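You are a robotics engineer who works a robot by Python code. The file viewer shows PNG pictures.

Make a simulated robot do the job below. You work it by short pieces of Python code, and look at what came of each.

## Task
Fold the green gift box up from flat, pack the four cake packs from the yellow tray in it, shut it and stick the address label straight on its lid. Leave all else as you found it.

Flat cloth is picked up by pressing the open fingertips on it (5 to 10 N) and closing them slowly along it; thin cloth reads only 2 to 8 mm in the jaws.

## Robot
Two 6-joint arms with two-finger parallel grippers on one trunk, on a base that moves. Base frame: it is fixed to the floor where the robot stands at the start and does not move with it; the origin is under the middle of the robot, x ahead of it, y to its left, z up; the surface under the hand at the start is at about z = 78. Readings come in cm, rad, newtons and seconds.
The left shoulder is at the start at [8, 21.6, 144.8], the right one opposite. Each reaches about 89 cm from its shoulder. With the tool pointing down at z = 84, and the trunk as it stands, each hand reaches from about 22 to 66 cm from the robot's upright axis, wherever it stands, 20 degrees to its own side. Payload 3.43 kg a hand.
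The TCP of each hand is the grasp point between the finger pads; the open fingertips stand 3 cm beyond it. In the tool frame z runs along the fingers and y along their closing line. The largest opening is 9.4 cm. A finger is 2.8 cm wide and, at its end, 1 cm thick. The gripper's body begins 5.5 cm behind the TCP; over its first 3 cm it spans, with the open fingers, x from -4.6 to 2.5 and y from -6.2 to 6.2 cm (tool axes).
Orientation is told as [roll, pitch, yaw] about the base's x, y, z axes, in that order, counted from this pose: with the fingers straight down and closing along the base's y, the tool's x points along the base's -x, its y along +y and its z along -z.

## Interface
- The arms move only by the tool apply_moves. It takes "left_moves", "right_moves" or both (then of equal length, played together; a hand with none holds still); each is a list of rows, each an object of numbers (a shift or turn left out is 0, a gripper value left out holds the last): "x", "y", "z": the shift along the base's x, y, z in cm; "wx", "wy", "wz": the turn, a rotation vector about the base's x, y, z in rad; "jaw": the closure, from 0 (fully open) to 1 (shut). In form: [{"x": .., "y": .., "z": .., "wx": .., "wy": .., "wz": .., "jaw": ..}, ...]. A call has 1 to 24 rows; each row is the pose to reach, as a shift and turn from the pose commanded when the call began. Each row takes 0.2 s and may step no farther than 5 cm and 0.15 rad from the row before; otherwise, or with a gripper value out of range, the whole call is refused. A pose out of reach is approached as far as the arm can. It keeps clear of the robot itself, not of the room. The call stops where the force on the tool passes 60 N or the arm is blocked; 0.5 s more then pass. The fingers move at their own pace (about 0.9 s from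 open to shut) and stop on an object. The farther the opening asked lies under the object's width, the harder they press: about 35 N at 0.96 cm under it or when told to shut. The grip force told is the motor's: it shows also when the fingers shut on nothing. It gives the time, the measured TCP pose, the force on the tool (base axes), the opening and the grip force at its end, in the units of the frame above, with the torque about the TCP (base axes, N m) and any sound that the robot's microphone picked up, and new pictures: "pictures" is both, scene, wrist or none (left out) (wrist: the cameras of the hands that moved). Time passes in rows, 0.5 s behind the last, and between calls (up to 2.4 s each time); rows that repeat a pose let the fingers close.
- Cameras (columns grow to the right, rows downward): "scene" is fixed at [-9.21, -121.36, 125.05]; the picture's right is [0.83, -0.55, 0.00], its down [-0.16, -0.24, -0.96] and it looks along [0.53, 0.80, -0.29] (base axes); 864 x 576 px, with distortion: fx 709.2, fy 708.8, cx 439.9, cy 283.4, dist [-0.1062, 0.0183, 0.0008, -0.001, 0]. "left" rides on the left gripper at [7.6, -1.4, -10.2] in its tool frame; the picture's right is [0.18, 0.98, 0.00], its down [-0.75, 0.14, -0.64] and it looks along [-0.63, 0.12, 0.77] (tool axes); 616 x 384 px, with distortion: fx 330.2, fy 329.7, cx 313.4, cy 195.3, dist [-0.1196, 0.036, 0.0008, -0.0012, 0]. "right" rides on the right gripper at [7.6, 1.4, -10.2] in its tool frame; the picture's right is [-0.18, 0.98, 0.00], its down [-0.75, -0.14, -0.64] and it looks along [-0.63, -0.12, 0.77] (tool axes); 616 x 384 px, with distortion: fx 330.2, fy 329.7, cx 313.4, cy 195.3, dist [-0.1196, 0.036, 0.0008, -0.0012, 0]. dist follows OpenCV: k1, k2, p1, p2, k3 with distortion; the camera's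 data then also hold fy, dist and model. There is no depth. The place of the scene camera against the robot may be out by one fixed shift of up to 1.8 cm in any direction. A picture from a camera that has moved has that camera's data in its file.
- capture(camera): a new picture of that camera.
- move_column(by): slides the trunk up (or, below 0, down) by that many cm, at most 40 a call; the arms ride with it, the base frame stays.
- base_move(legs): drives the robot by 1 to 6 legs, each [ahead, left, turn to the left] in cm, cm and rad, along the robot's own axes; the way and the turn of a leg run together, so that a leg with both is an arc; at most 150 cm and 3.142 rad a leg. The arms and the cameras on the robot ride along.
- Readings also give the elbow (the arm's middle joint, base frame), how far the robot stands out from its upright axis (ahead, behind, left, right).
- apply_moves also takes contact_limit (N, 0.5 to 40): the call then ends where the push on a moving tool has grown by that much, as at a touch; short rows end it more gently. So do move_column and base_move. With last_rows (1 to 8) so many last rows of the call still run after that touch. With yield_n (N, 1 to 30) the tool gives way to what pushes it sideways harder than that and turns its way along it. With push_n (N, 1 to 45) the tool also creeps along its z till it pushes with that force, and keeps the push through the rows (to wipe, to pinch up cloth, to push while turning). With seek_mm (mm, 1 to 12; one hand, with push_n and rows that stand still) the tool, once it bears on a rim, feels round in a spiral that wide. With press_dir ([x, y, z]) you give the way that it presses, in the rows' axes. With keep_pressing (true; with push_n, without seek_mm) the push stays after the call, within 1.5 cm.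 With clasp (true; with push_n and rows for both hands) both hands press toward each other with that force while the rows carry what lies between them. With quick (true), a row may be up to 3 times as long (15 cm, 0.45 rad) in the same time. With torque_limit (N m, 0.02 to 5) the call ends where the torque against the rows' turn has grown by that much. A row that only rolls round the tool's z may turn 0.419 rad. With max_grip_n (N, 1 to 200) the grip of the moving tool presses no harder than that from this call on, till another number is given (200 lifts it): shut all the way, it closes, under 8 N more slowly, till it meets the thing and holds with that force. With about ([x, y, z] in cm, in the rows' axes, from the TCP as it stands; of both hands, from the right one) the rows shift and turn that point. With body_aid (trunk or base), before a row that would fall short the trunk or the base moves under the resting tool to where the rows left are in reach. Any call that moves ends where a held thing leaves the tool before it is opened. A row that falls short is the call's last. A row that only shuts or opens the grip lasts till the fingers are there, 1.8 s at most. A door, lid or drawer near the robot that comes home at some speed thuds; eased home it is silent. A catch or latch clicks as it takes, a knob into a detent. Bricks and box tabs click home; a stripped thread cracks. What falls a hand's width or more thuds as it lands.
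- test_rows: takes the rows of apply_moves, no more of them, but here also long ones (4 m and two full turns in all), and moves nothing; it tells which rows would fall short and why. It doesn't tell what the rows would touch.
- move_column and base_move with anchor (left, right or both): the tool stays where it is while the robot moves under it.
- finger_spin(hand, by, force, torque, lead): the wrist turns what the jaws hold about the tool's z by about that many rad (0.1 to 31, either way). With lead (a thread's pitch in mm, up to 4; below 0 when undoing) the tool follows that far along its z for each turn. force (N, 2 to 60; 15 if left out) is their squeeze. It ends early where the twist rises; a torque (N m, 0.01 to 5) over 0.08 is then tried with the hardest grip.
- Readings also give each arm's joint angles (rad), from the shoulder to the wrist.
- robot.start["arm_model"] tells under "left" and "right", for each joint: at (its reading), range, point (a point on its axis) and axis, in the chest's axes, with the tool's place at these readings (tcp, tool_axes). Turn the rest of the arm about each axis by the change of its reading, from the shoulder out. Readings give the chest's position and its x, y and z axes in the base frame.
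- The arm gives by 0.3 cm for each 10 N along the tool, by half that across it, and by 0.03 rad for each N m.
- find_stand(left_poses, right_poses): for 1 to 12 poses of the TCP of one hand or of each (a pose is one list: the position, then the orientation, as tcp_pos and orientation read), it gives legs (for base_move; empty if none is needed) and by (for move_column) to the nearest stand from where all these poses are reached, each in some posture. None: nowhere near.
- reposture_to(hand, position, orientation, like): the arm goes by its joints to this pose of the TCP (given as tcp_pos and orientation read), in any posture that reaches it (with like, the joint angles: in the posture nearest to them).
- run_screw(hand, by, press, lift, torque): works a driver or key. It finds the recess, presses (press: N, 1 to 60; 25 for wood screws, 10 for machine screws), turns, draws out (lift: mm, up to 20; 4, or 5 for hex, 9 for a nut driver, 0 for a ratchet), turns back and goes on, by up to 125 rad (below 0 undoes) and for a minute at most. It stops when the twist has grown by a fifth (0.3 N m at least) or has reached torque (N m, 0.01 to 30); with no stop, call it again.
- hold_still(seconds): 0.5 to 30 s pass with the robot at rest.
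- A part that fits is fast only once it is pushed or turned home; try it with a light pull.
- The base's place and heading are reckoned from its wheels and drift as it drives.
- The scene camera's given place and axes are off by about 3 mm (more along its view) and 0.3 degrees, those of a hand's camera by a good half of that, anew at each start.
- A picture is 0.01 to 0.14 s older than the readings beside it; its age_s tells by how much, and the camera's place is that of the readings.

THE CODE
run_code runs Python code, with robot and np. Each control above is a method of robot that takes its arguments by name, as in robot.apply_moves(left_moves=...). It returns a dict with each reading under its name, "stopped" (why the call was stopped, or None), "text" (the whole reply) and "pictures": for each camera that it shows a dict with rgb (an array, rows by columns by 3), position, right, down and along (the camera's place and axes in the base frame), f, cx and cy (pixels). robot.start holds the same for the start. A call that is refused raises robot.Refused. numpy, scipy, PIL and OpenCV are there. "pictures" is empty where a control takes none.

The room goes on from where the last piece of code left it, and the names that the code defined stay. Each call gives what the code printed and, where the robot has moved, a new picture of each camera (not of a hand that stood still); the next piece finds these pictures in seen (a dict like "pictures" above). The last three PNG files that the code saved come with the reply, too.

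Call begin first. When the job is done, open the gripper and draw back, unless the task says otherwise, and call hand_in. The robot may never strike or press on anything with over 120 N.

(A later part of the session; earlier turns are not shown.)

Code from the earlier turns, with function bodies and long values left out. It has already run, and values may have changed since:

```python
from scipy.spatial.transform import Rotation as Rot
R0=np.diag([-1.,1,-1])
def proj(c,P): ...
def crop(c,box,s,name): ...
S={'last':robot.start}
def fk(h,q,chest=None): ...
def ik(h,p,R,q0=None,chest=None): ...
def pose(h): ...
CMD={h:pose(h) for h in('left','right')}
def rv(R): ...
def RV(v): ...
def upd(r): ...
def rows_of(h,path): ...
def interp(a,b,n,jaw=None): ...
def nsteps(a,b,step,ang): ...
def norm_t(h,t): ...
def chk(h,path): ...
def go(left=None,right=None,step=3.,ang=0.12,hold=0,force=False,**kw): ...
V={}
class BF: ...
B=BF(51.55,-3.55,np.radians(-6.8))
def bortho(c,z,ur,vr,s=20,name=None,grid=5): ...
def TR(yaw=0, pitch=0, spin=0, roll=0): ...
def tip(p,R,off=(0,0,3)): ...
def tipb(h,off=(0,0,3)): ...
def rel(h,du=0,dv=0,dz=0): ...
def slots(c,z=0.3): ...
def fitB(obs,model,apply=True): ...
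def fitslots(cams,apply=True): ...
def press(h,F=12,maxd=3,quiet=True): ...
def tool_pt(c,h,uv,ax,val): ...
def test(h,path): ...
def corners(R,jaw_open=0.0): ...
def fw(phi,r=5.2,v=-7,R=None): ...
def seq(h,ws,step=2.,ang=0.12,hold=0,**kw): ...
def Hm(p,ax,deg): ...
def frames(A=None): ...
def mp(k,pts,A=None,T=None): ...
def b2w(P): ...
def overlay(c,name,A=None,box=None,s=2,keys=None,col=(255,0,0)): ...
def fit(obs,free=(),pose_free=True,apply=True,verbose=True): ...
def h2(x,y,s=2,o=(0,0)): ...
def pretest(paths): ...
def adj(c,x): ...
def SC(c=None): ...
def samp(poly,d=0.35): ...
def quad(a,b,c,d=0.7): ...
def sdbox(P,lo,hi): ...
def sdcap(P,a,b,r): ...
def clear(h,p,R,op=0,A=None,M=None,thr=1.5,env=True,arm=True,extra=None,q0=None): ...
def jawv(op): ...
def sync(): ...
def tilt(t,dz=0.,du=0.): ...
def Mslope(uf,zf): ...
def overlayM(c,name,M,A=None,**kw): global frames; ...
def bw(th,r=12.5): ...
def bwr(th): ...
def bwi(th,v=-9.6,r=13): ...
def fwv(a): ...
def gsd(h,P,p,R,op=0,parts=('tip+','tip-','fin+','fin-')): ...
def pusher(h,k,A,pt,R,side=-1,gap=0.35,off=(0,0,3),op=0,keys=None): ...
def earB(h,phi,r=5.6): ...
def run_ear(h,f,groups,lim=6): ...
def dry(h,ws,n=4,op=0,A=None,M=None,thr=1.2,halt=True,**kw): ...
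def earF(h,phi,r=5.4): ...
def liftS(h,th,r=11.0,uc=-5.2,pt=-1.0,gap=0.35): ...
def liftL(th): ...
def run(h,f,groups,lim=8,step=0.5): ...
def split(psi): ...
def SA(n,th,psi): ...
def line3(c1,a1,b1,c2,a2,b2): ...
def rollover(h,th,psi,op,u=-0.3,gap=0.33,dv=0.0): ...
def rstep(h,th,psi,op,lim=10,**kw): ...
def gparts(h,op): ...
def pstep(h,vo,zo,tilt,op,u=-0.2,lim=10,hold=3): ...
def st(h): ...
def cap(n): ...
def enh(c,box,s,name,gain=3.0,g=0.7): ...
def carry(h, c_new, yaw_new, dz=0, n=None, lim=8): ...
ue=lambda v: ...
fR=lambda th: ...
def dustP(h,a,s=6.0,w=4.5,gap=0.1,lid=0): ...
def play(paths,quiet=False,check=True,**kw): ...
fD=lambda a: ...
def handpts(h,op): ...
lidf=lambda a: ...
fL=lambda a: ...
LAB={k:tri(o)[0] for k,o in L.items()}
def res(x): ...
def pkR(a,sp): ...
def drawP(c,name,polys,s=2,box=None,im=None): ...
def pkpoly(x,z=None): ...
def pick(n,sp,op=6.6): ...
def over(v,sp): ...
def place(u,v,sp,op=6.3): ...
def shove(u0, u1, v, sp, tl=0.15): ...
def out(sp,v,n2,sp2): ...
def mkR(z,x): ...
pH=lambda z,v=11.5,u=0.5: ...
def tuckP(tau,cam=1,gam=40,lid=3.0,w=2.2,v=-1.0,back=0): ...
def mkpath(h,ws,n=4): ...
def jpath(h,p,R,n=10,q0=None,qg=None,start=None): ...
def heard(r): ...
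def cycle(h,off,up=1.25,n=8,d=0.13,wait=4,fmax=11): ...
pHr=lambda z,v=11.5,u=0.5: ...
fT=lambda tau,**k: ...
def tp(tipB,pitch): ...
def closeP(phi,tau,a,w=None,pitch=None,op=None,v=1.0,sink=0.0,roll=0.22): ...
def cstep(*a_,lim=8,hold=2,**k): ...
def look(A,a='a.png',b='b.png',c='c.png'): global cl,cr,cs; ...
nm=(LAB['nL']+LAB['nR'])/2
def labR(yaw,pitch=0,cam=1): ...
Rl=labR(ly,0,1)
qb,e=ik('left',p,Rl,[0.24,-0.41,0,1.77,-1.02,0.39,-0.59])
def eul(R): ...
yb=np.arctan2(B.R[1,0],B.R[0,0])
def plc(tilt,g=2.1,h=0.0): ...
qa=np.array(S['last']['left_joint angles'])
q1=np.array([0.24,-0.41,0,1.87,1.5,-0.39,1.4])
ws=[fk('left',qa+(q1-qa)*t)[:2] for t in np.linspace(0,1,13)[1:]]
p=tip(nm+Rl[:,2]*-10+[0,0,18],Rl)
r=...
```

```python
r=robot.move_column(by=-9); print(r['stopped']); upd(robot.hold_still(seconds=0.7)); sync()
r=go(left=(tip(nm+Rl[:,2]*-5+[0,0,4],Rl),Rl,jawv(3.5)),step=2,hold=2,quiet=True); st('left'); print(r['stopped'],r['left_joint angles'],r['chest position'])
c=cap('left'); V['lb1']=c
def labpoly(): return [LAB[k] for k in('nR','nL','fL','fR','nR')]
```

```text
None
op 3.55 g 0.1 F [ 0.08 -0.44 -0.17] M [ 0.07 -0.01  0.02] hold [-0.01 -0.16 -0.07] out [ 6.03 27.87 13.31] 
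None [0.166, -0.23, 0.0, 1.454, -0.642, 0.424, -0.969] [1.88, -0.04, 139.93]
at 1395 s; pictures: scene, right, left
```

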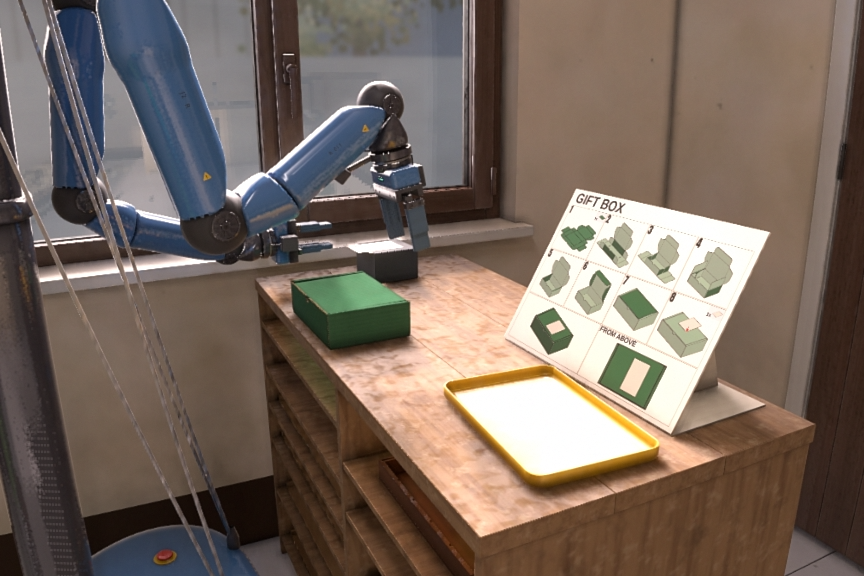

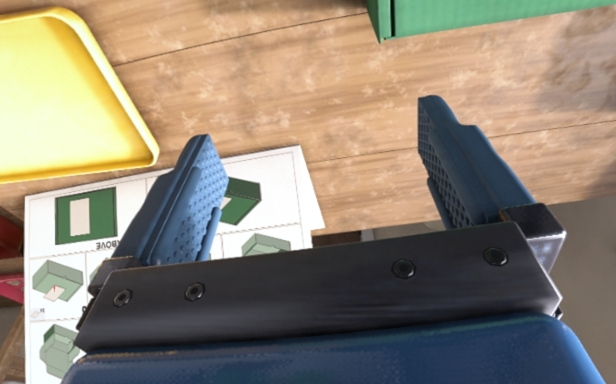

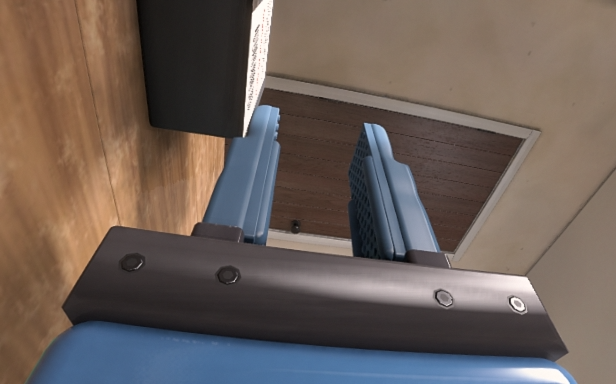

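```python
for k in('lab1','lab2','lab3'):
    c=V[k]; print(k,np.round(c['position'],1),np.round(c['along'],2),np.round(proj(c,np.array([nm,LAB['fL']]))))
drawP(V['lb1'],'a.png',[labpoly()[:4]],s=3,box=(120,0,420,200))
def fakecam(h,p,R):
    sg=1 if h=='right' else -1
    c=dict(seen[h]); 
    c['position']=p+R@np.array([7.6,1.4*sg,-10.2])
    P,Rr=pose(h); Ms=Rr.T@np.array([seen[h]['right'],seen[h]['down'],seen[h]['along']]).T
    M=R@Ms; c['right'],c['down'],c['along']=M[:,0],M[:,1],M[:,2]
    return c
for p,yw,pt in (((62,16,103),1.0,-0.1),((62,14,103),1.2,-0.2),((62,18,101),1.3,-0.1),((66,20,101),1.45,0.0),((64,18,100),1.45,-0.1)):
    R=RV([0,0,yw])@RV([0,pt,0])@R0; p=np.array(p,float)
    q,e=ik('right',p,R); c=fakecam('right',p,R)
    print(p,yw,np.round(q,2),round(e,2),np.round(c['position']),np.round(proj(c,np.array(labpoly()[:4]+[nm+Rl[:,2]*-5]))).tolist())
```

```text
lab1 [ 48.   21.8 104. ] [ 0.68  0.04 -0.73] [[323. 166.]
 [342. 265.]]
lab2 [ 56.2  21.6 103.8] [ 0.78  0.03 -0.63] [[350.  -9.]
 [365. 157.]]
lab3 [43.8 23.2 93.1] [ 0.99 -0.   -0.13] [[325. 111.]
 [349. 163.]]
[ 62.  16. 103.] 1.0 [-0.61  0.9   0.    0.89  0.04 -1.69 -0.38] 0.0 [ 56.  10. 112.] [[341.0, 56.0], [387.0, 118.0], [296.0, 174.0], [243.0, 130.0], [416.0, 56.0]]
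[ 62.  14. 103.] 1.2 [-0.56  0.79  0.    1.08  0.12 -1.71 -0.61] 0.0 [ 57.   6. 111.] [[343.0, 59.0], [372.0, 122.0], [275.0, 161.0], [232.0, 112.0], [411.0, 72.0]]
[ 62.  18. 101.] 1.3 [-0.63  0.97  0.    0.69  0.06 -1.58 -0.67] 0.0 [ 58.  10. 110.] [[322.0, 52.0], [351.0, 130.0], [240.0, 166.0], [194.0, 103.0], [397.0, 74.0]]
[ 66.  20. 101.] 1.45 [-0.64  1.11  0.    0.42  0.   -1.42 -0.81] 3.05 [ 64.  13. 111.] [[367.0, 33.0], [378.0, 123.0], [253.0, 148.0], [220.0, 67.0], [436.0, 70.0]]
[ 64.  18. 100.] 1.45 [-0.61  1.08  0.    0.42  0.07 -1.42 -0.85] 0.38 [ 62.  10. 109.] [[346.0, 51.0], [359.0, 135.0], [237.0, 159.0], [199.0, 85.0], [416.0, 85.0]]
at 1395 s; pictures: a.png
```

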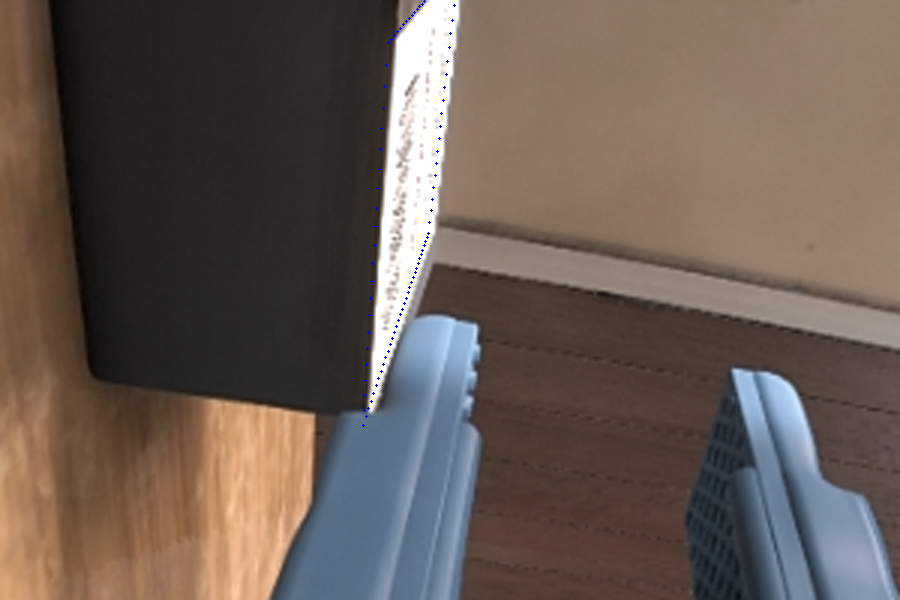

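```python
Rv=RV([0,0,1.2])@RV([0,-0.2,0])@R0
r=go(left=(tip(nm+Rl[:,2]*-5,Rl),Rl),step=0.5,hold=1,quiet=True,contact_limit=6); st('left'); print(r['stopped'])
p0=CMD['right'][0]
r=seq('right',[(p0+[4,6,3],RV([0,0,0.1])@RV([0,-0.3,0])@R0),(np.array([62,14,103.]),Rv)],step=3,hold=2,quiet=True); st('right'); print(r['stopped'])
c=cap('right'); V['lb2']=c; V['lb3']=cap('left')
def fingerpoly(h,side=1):
    P,R=pose(h); op=S['last'][h+'_opening']
    return [P+R@np.array([x,side*(op/2+0.0),z]) for x,z in((-1.4,0),(-1.4,3),(1.4,3),(1.4,0))]
drawP(c,'a.png',[labpoly()[:4],fingerpoly('left',1),fingerpoly('left',-1)],s=4,box=(200,20,500,200))
drawP(V['lb3'],'b.png',[labpoly()[:4]],s=4,box=(200,0,440,200))
```

```text
op 3.55 g 0.1 F [-0.2  -0.83  0.9 ] M [-0.    0.01  0.01] hold [ 0.19 -0.68 -0.2 ] out [ 6.05 27.91  9.38] 
None
op 9.32 g 0.0 F [0.65 0.25 0.13] M [ 0.04  0.   -0.04] hold [-0.09  0.29  0.28] out [16.8  18.44 21.87] 
None
at 1401 s; pictures: scene, right, left, a.png, b.png
```

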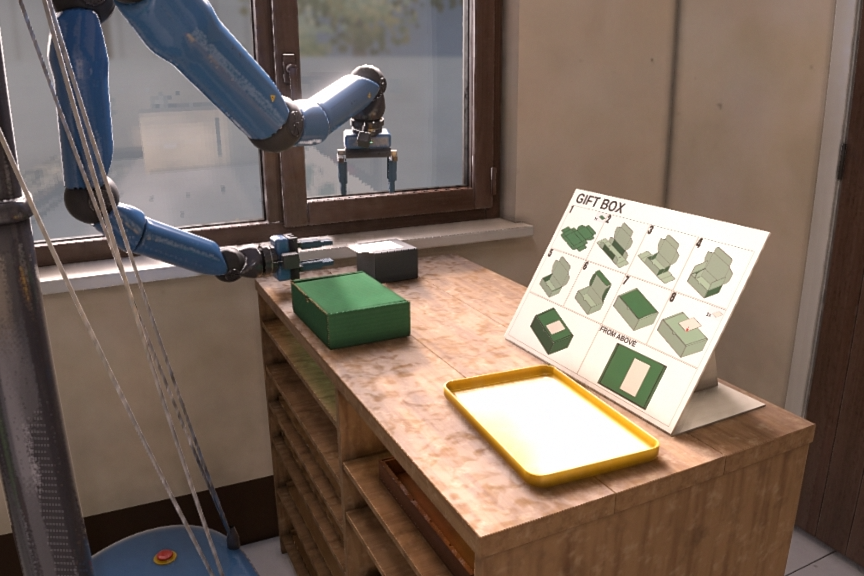

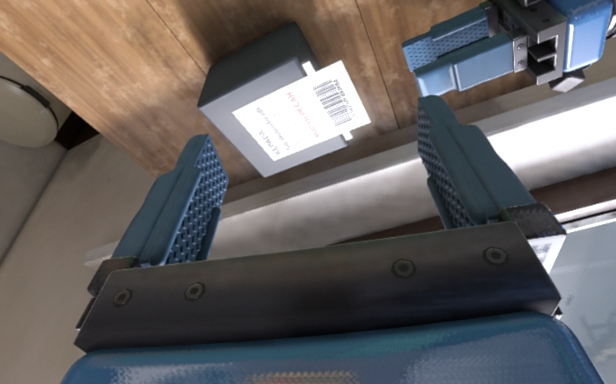

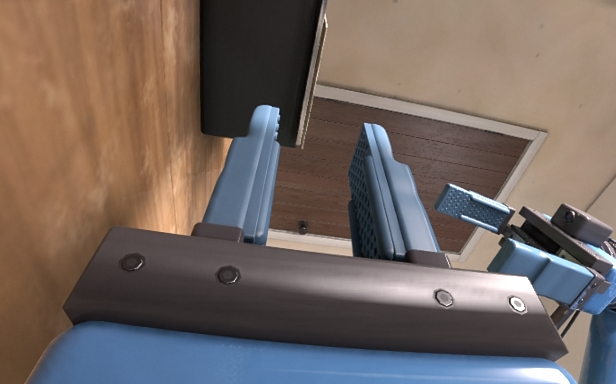

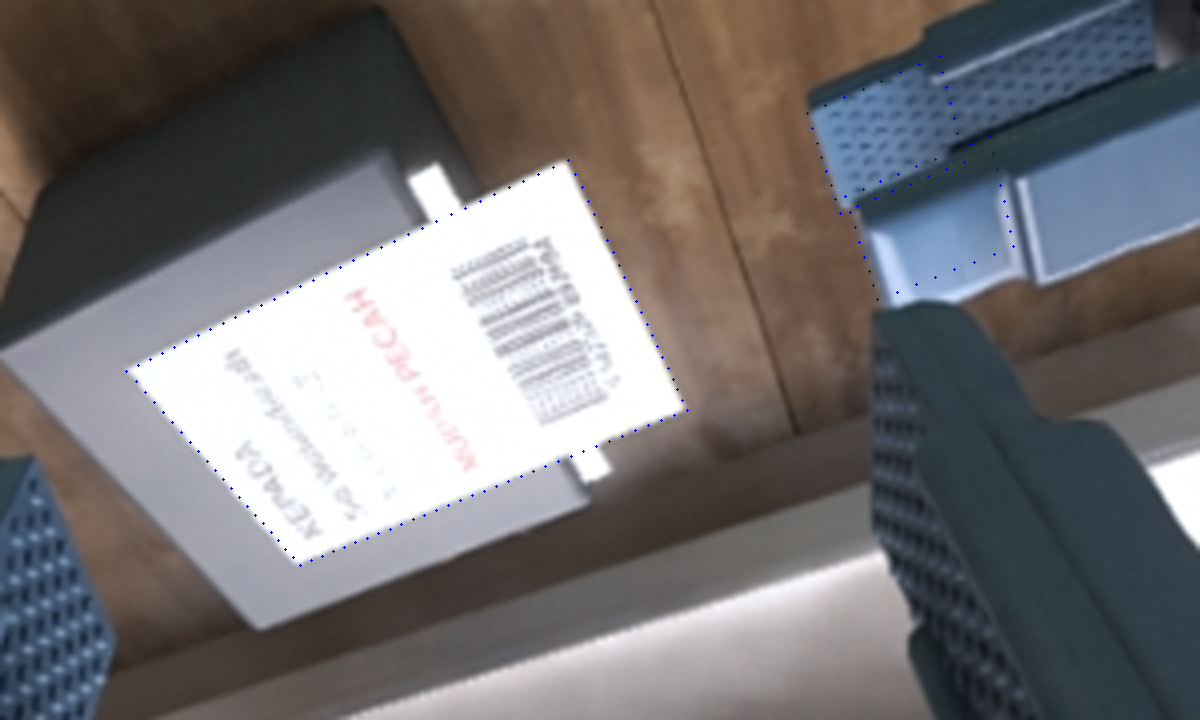

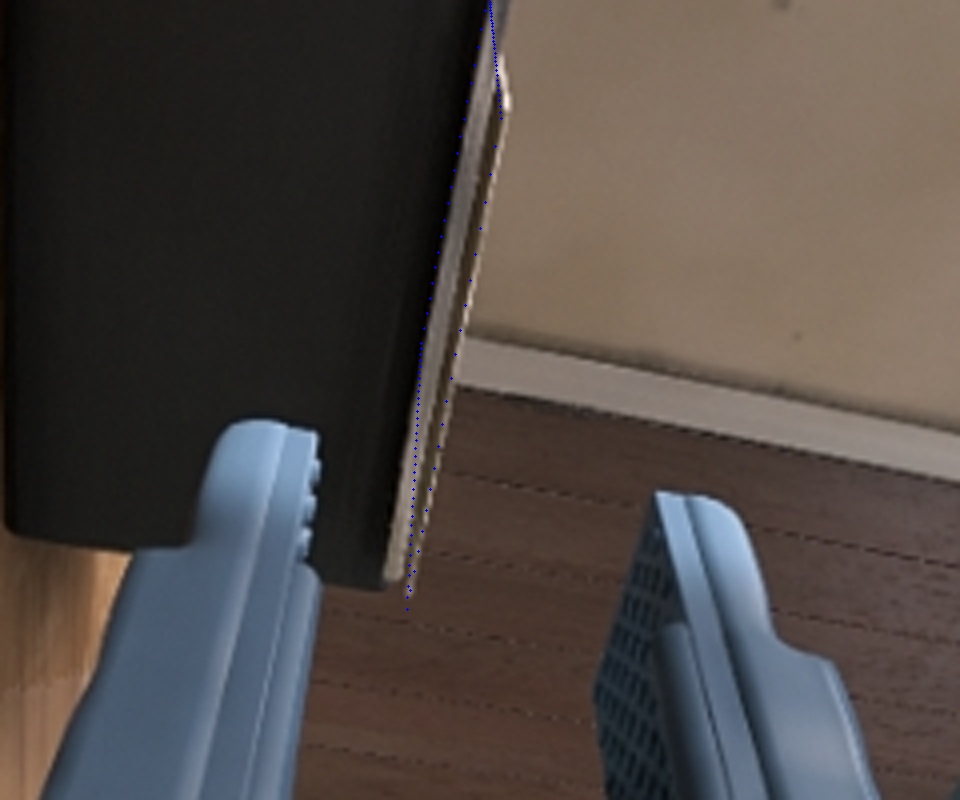

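```python
r=go(left=(tip(nm+Rl[:,2]*2.0,Rl),Rl),step=0.5,hold=1,quiet=True,contact_limit=4); st('left'); print(r['stopped'],r['left_tcp_pos'],CMD['left'][0])
c=cap('right'); V['lb4']=c; V['lb5']=cap('left')
drawP(c,'a.png',[labpoly()[:4],fingerpoly('left',1),fingerpoly('left',-1)],s=4,box=(200,20,500,200))
P,R=pose('left')
drawP(V['lb5'],'b.png',[labpoly()[:4],[P+R@np.array([x,0,z]) for x,z in((-1.4,0),(-1.4,3),(1.4,3),(1.4,0))]],s=4,box=(200,0,440,260))
```

```text
op 3.55 g 0.1 F [-0.32  0.16  0.1 ] M [ 0.   -0.01 -0.02] hold [-0.82 -0.71 -0.3 ] out [12.99 28.18  9.28] 
None [60.99, 23.2, 85.6] [61.04 23.31 85.61]
at 1404 s; pictures: scene, left, a.png, b.png
```

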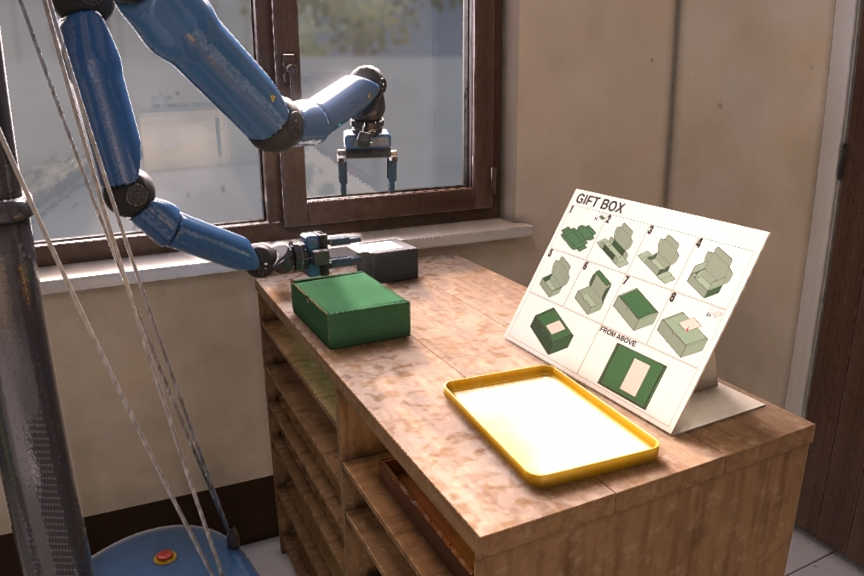

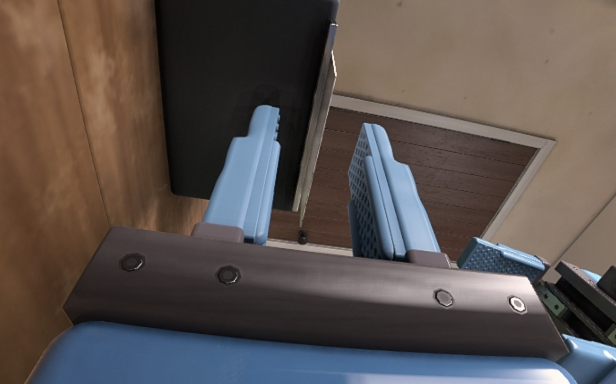

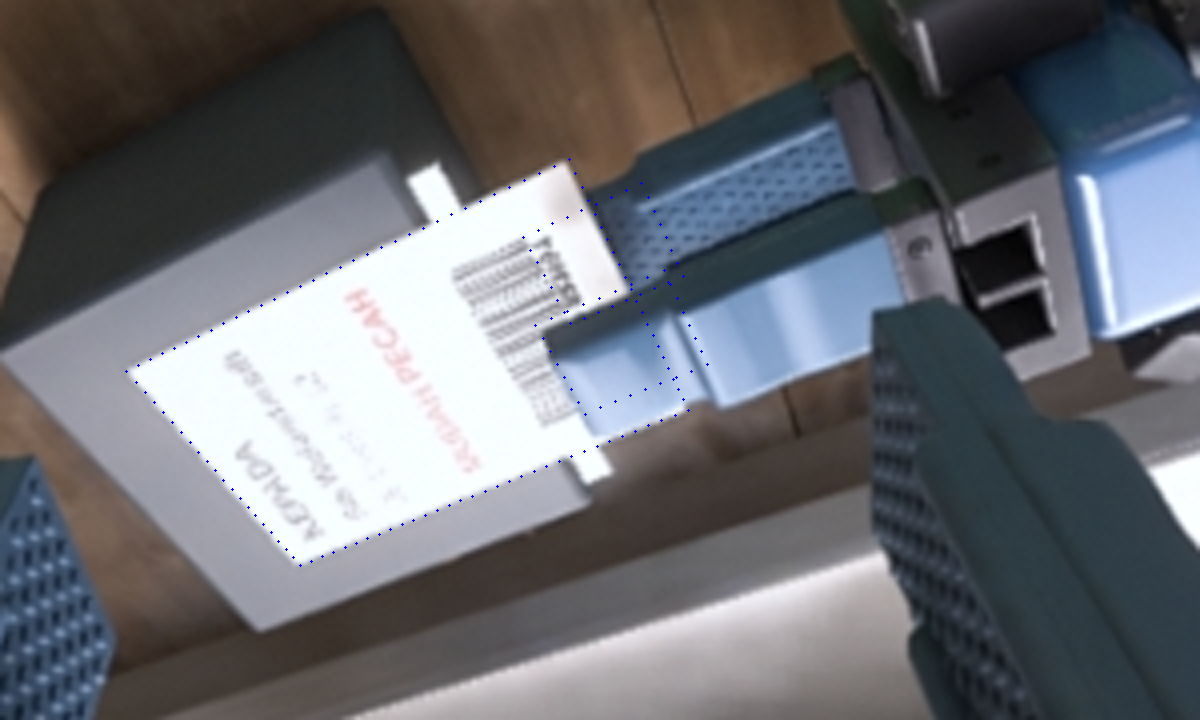

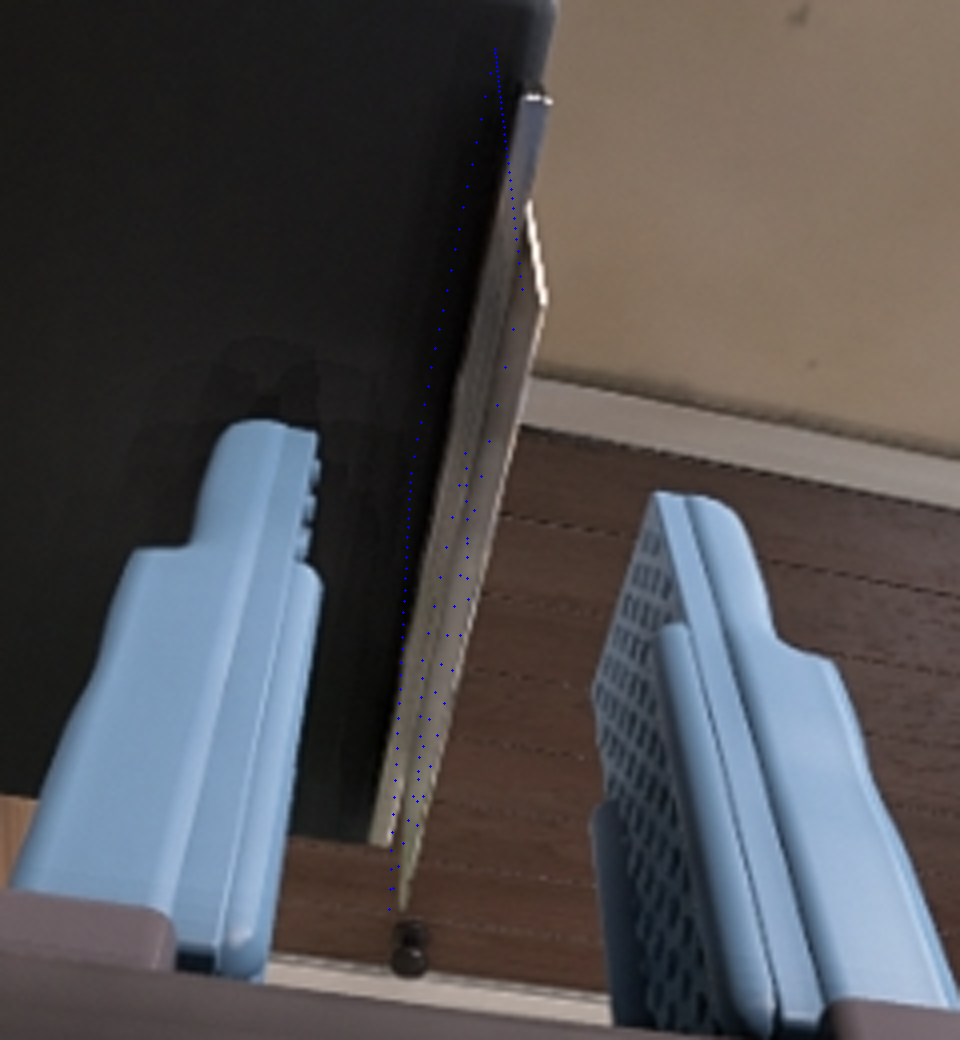

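```python
r=go(left=(CMD['left'][0],Rl,jawv(1.0)),hold=3,quiet=True,max_grip_n=25); st('left')
r=go(left=(CMD['left'][0],Rl,1.0),hold=5,quiet=True,max_grip_n=25); st('left'); print(r['stopped'],r['left_tcp_pos'])
c=cap('right'); V['lb6']=c; V['lb7']=cap('left')
drawP(c,'a.png',[labpoly()[:4],fingerpoly('left',1)],s=4,box=(200,20,500,200))
drawP(V['lb7'],'b.png',[],s=4,box=(200,0,440,260))
```

```text
op 0.97 g 0.0 F [-0.23  0.05 -0.02] M [-0.04  0.03  0.01] hold [0.02 0.   0.12] out [12.99 28.18  8.03] 
op 0.01 g 32.4 F [ 0.22  0.2  -0.1 ] M [-0.02  0.01 -0.02] hold [ 0.05  0.05 -0.07] out [12.98 28.12  7.52] 
None [60.97, 23.15, 85.63]
at 1407 s; pictures: scene, left, a.png, b.png
```

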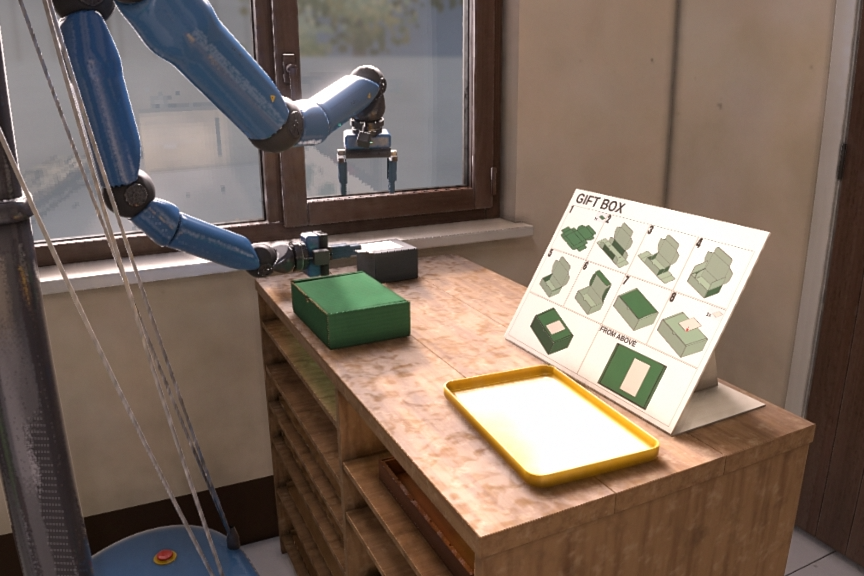

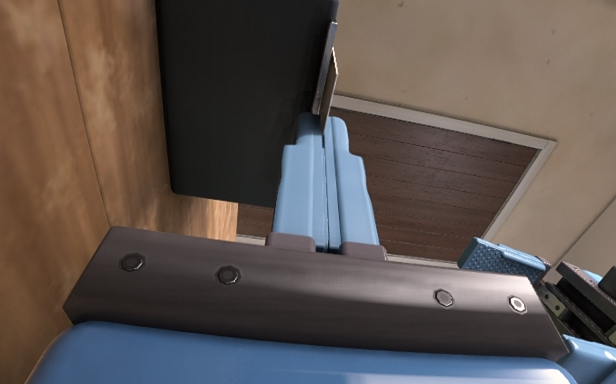

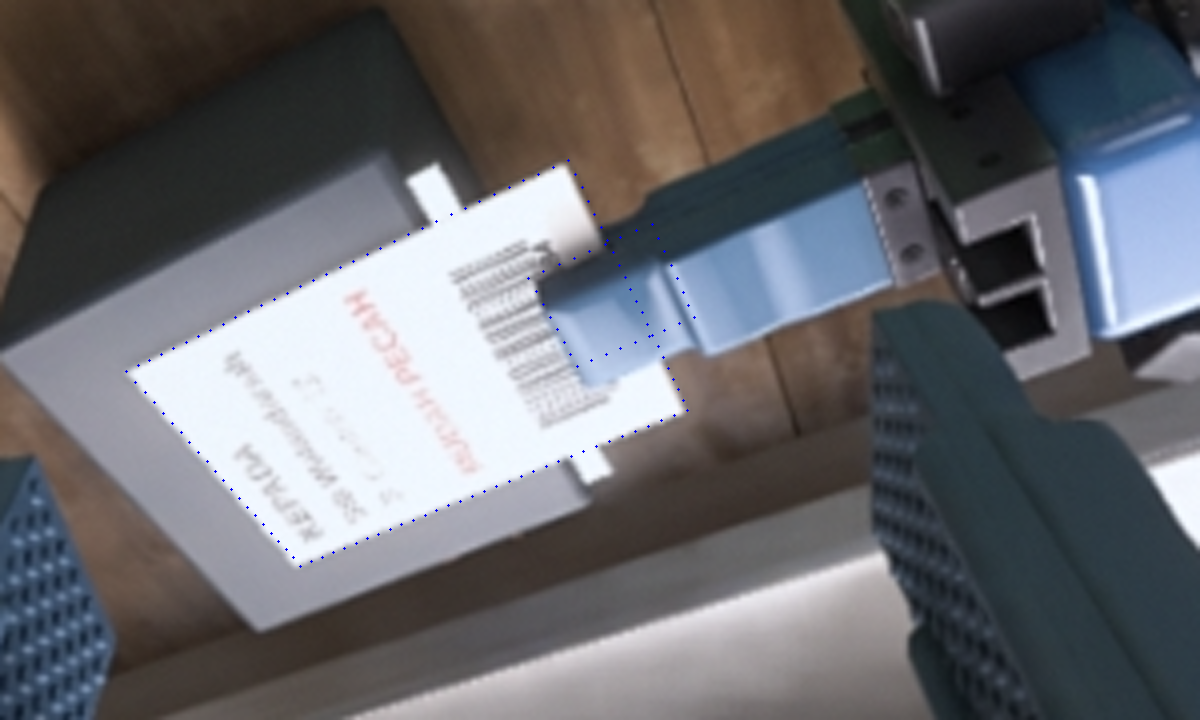

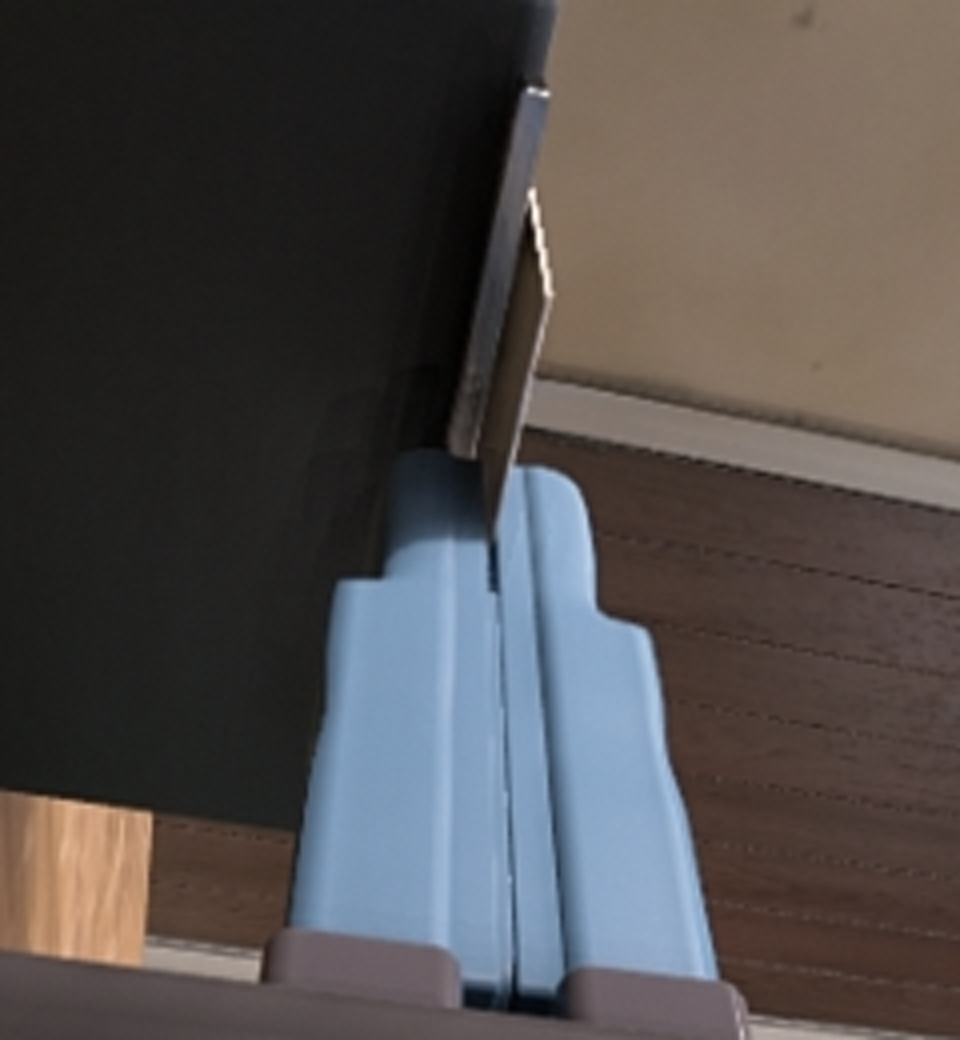

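```python
pg=CMD['left'][0].copy()
r=go(left=(pg-Rl[:,2]*1.5+[0,0,0.5],Rl),step=0.25,hold=2,quiet=True,contact_limit=6); st('left'); print(r['stopped'],r['left_tcp_pos'])
c=cap('right'); V['lb8']=c; V['lb9']=cap('left')
drawP(c,'a.png',[labpoly()[:4],fingerpoly('left',1)],s=4,box=(200,20,500,200))
drawP(V['lb9'],'b.png',[],s=4,box=(200,0,440,260))
```

```text
op 0.01 g 33.0 F [-0.09 -0.07 -0.16] M [ 0.01 -0.02  0.02] hold [-0.06 -0.2  -0.17] out [11.44 28.14  8.11] 
None [59.44, 23.36, 86.22]
at 1409 s; pictures: scene, left, a.png, b.png
```

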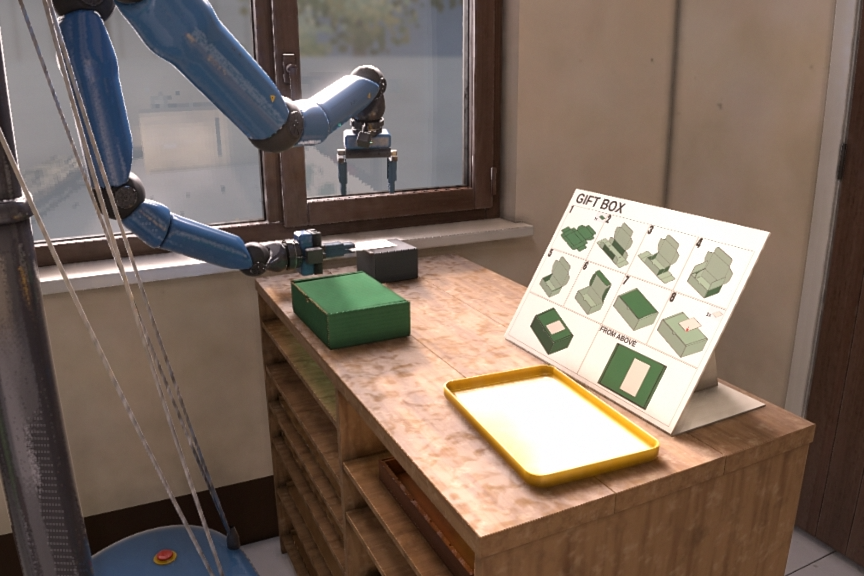

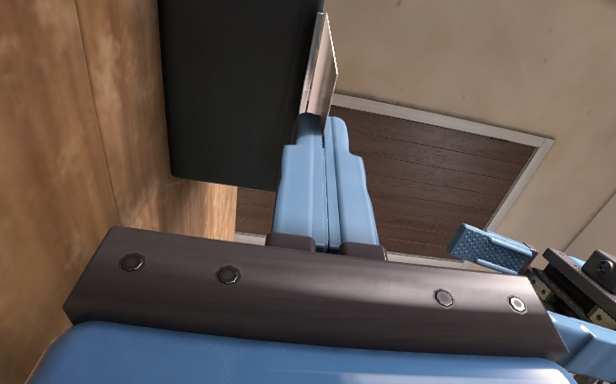

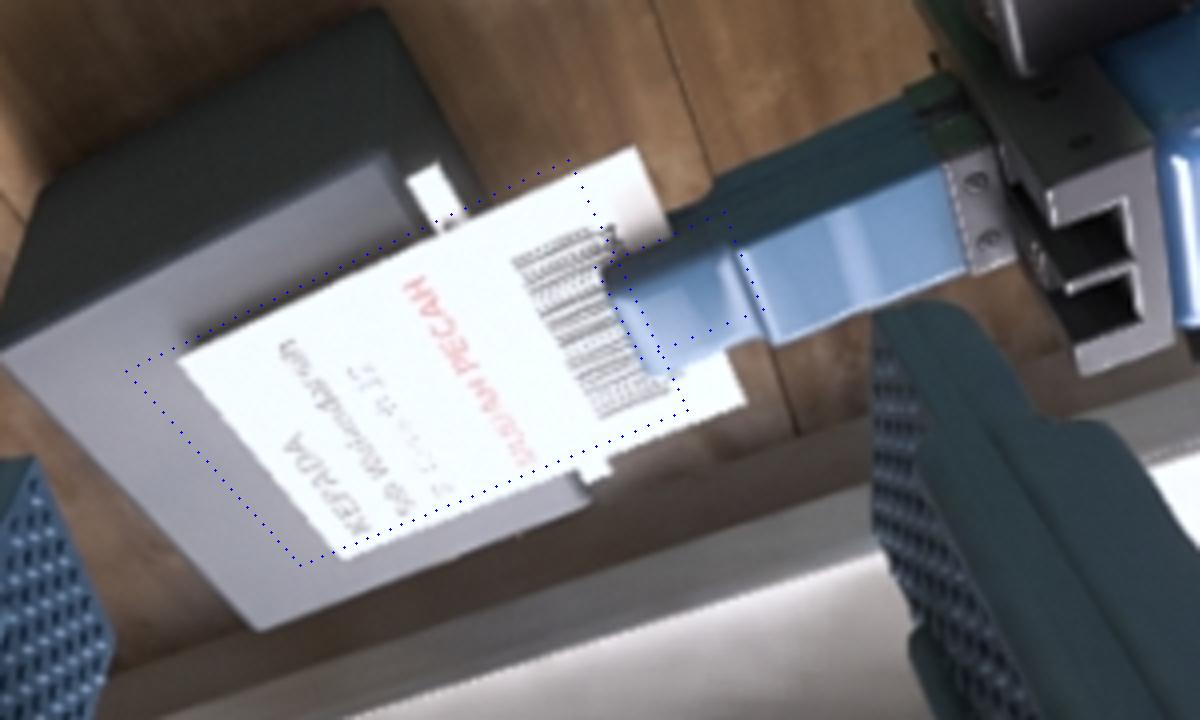

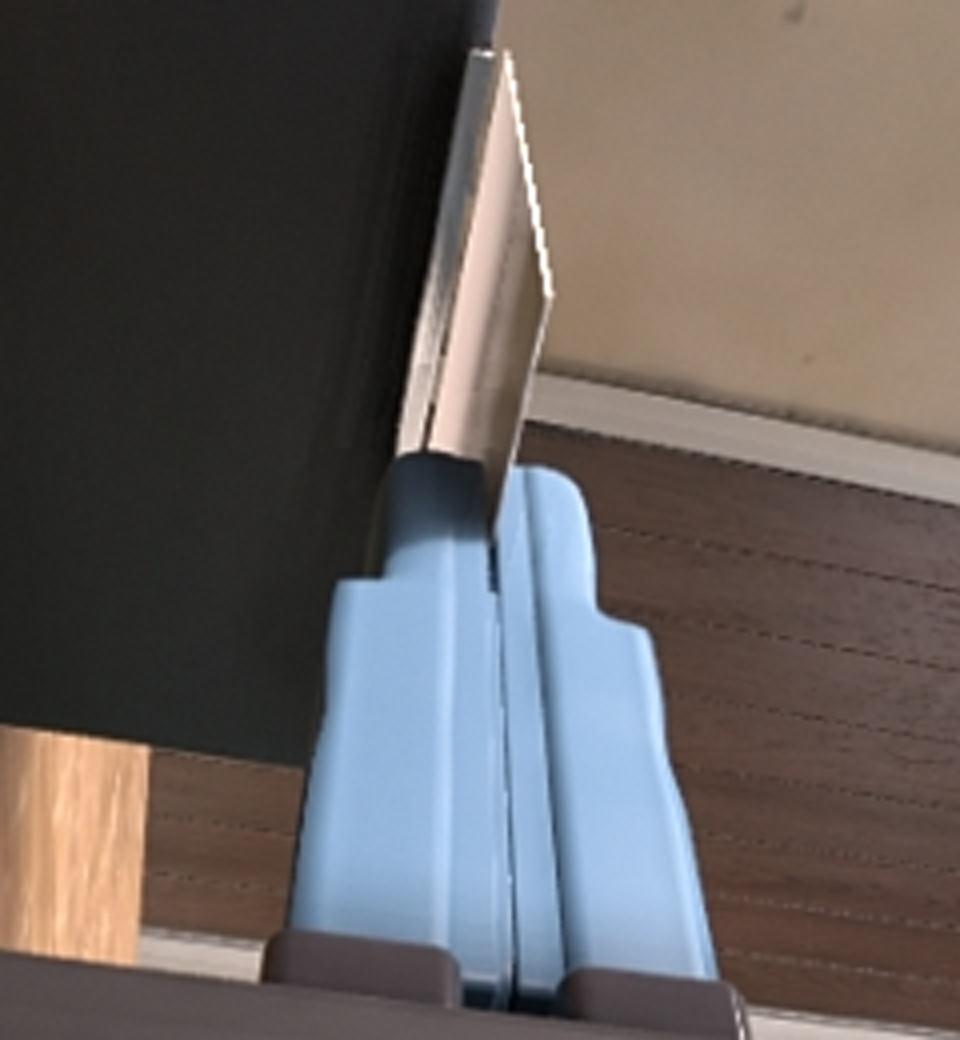

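```python
r=seq('left',[(pg-Rl[:,2]*3+[0,0,3],Rl),(pg-Rl[:,2]*10+[0,0,7],Rl)],step=1.0,hold=2,quiet=True); st('left'); print(r['stopped'],r['left_tcp_pos'],r['left_joint angles'])
c=cap('right'); V['lb10']=c; V['lb11']=cap('left')
# label in tool frame
Pg=np.array([60.97,23.15,85.63]); LT=[Rl.T@(LAB[k]-Pg) for k in('nR','nL','fL','fR')]; print(np.round(LT,2))
def labnow():
    P,R=pose('left'); return [P+R@x for x in LT]
drawP(c,'a.png',[labnow(),fingerpoly('left',1)],s=3,box=(216,0,616,200))
drawP(V['lb11'],'b.png',[labnow()],s=4,box=(200,0,440,260))
```

```text
op 0.01 g 32.8 F [ 0.09  0.19 -0.37] M [0.02 0.03 0.02] hold [ 0.19 -0.08 -0.38] out [ 3.02 27.76 14.56] 
None [51.04, 24.02, 92.67] [0.199, -0.342, 0.0, 1.649, -0.843, 0.38, -0.763]
[[-3.65  0.    1.03]
 [ 3.99 -0.04  1.07]
 [ 3.98  0.02 12.4 ]
 [-3.64 -0.03 12.56]]
at 1412 s; pictures: scene, left, a.png, b.png
```

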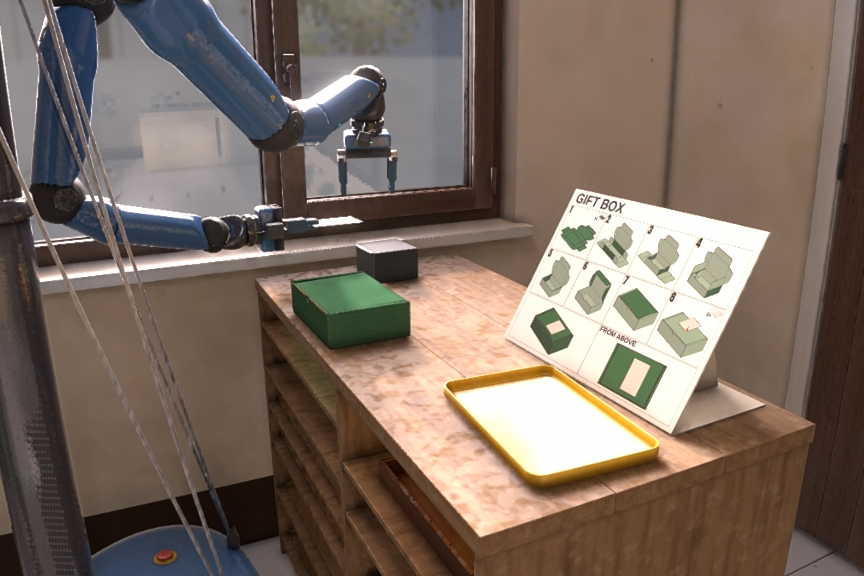

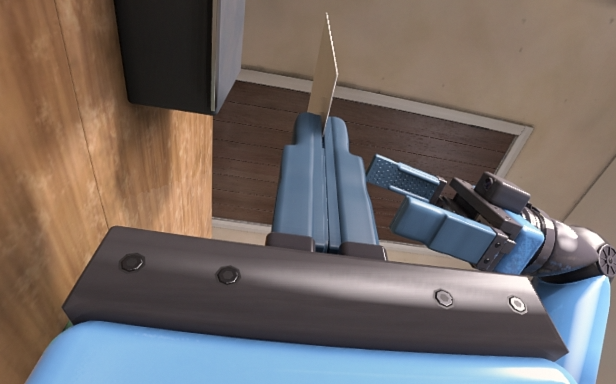

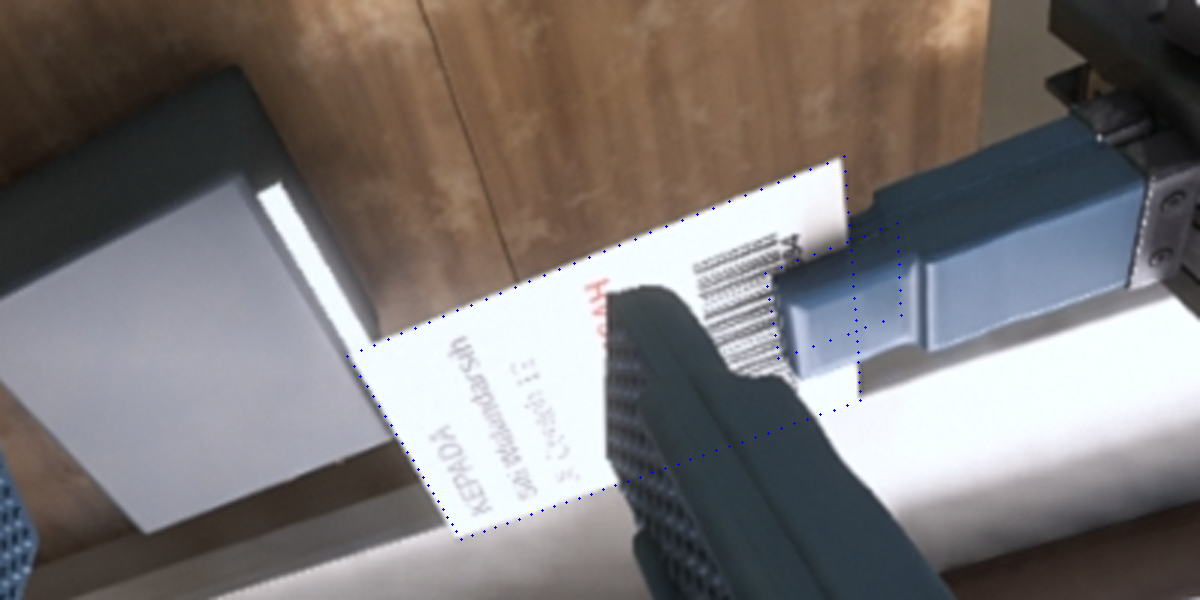

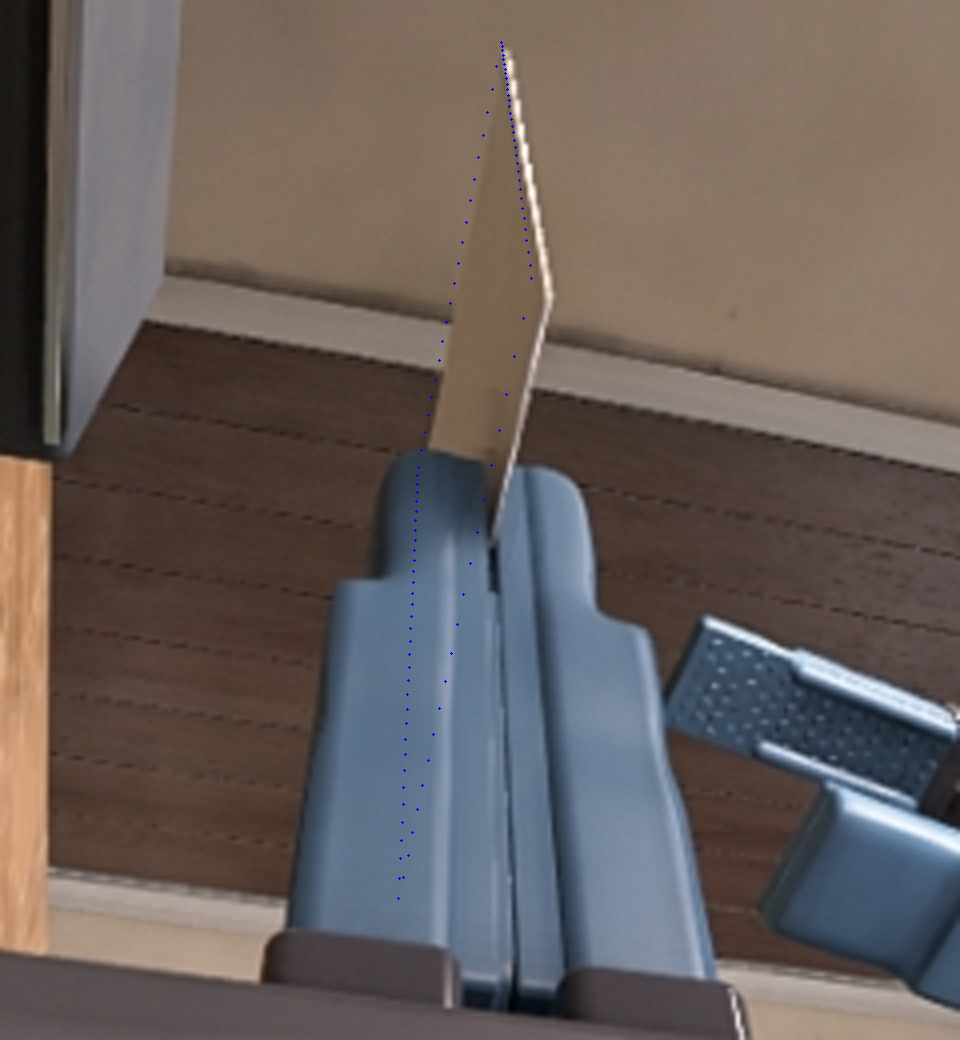

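```python
LT=[np.array([-3.65,0,1.05]),np.array([3.98,0,1.05]),np.array([3.98,0,12.48]),np.array([-3.65,0,12.48])]
def plc(tilt,h=0.0,du=0,dv=0,dyaw=0):
    R=labR(np.arctan2(B.R[1,0],B.R[0,0])+dyaw,tilt,1); far=B.w(0.12+5.715+du,dv,6.62+h)
    return far-R@((LT[2]+LT[3])/2),R
q0=np.array(S['last']['left_joint angles'])
for base in ((-4,-6),(-4,-10),(-7,-6),(-7,-9),(-10,-8)):
  for chz in (140,144):
    ch=np.array([base[0],base[1],chz]); d=ch-np.array(S['last']['chest position'])
    s=(CMD['left'][0]+d,CMD['left'][1]); p,R=plc(0.175,h=3)
    q=q0.copy(); mq=9; em=0; 
    path=[(s[0]+(p-s[0])*t,(Rot.from_rotvec(Rot.from_matrix(R@s[1].T).as_rotvec()*t)).as_matrix()@s[1]) for t in np.linspace(0,1,15)]
    p2,R2=plc(0.175); path+=[(p2,R2),(p2-R2[:,2]*3,R2)]
    qs=[]
    for pp,RR in path:
        q,e=ik('left',pp,RR,q,ch); mq=min(mq,q[5]); em=max(em,e); qs.append(q)
    pts=fk('left',q,ch)[2]
    Rr=TR(0,-0.2); qr,er=ik('right',tip(B.w(6.3,0,6.7),Rr),Rr,None,ch)
    print(base,chz,'L',np.round(qs[-2],2),np.round(qs[-1],2),'minq6 %.2f e %.2f'%(mq,em),'wrist',np.round(pts[5]-[base[0],base[1],0]),'R',np.round(qr,2),round(er,2))
```

```text
(-4, -6) 140 L [-0.74 -0.26  0.    1.51  1.42  0.62 -2.83] [-0.83 -0.32  0.    1.57  1.46  0.69 -2.85] minq6 0.21 e 0.00 wrist [22.  6. 91.] R [-0.49  0.46  0.    1.19 -0.11 -1.48  0.61] 0.0
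(-4, -6) 144 L [-0.74 -0.2   0.    1.31  1.24  0.65 -2.61] [-0.83 -0.27  0.    1.39  1.31  0.72 -2.66] minq6 0.25 e 0.00 wrist [22.  6. 91.] R [-0.49  0.47  0.    1.04 -0.12 -1.35  0.63] 0.0
(-4, -10) 140 L [-0.6  -0.32  0.    1.55  1.3   0.49 -2.75] [-0.68 -0.39  0.    1.62  1.35  0.56 -2.78] minq6 0.20 e 0.00 wrist [22. 10. 91.] R [-0.55  0.53  0.    1.08 -0.13 -1.45  0.68] 0.0
(-4, -10) 144 L [-0.6  -0.26  0.    1.37  1.09  0.54 -2.5 ] [-0.68 -0.34  0.    1.44  1.17  0.6  -2.56] minq6 0.25 e 0.00 wrist [22. 10. 91.] R [-0.55  0.55  0.    0.91 -0.13 -1.3   0.7 ] 0.0
(-7, -6) 140 L [-0.66 -0.2   0.    1.46  1.39  0.54 -2.83] [-0.73 -0.27  0.    1.53  1.43  0.6  -2.86] minq6 0.20 e 0.07 wrist [25.  6. 91.] R [-0.46  0.55  0.    1.04 -0.11 -1.42  0.59] 0.0
(-7, -6) 144 L [-0.66 -0.14  0.    1.26  1.18  0.58 -2.58] [-0.73 -0.21  0.    1.35  1.25  0.63 -2.63] minq6 0.24 e 0.00 wrist [25.  6. 91.] R [-0.46  0.58  0.    0.86 -0.11 -1.27  0.61] 0.0
(-7, -9) 140 L [-0.57 -0.24  0.    1.49  1.31  0.45 -2.77] [-0.62 -0.32  0.    1.57  1.35  0.51 -2.8 ] minq6 0.19 e 0.00 wrist [25.  9. 91.] R [-0.51  0.6   0.    0.94 -0.12 -1.39  0.65] 0.0
(-7, -9) 144 L [-0.57 -0.18  0.    1.3   1.06  0.5  -2.5 ] [-0.62 -0.26  0.    1.39  1.14  0.55 -2.56] minq6 0.24 e 0.00 wrist [25.  9. 91.] R [-0.51  0.65  0.    0.74 -0.13 -1.23  0.67] 0.0
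(-10, -8) 140 L [-0.54 -0.16  0.    1.42  1.3   0.42 -2.77] [-0.59 -0.24  0.    1.51  1.36  0.47 -2.82] minq6 0.18 e 0.06 wrist [28.  8. 91.] R [-0.47  0.7   0.    0.76 -0.12 -1.3   0.61] 0.0
(-10, -8) 144 L [-0.54 -0.1   0.    1.22  1.04  0.48 -2.48] [-0.59 -0.18  0.    1.32  1.12  0.51 -2.55] minq6 0.23 e 0.00 wrist [28.  8. 91.] R [-0.47  0.8   0.    0.45 -0.13 -1.09  0.64] 0.0
at 1412 s; pictures: none, as the robot has not moved
```

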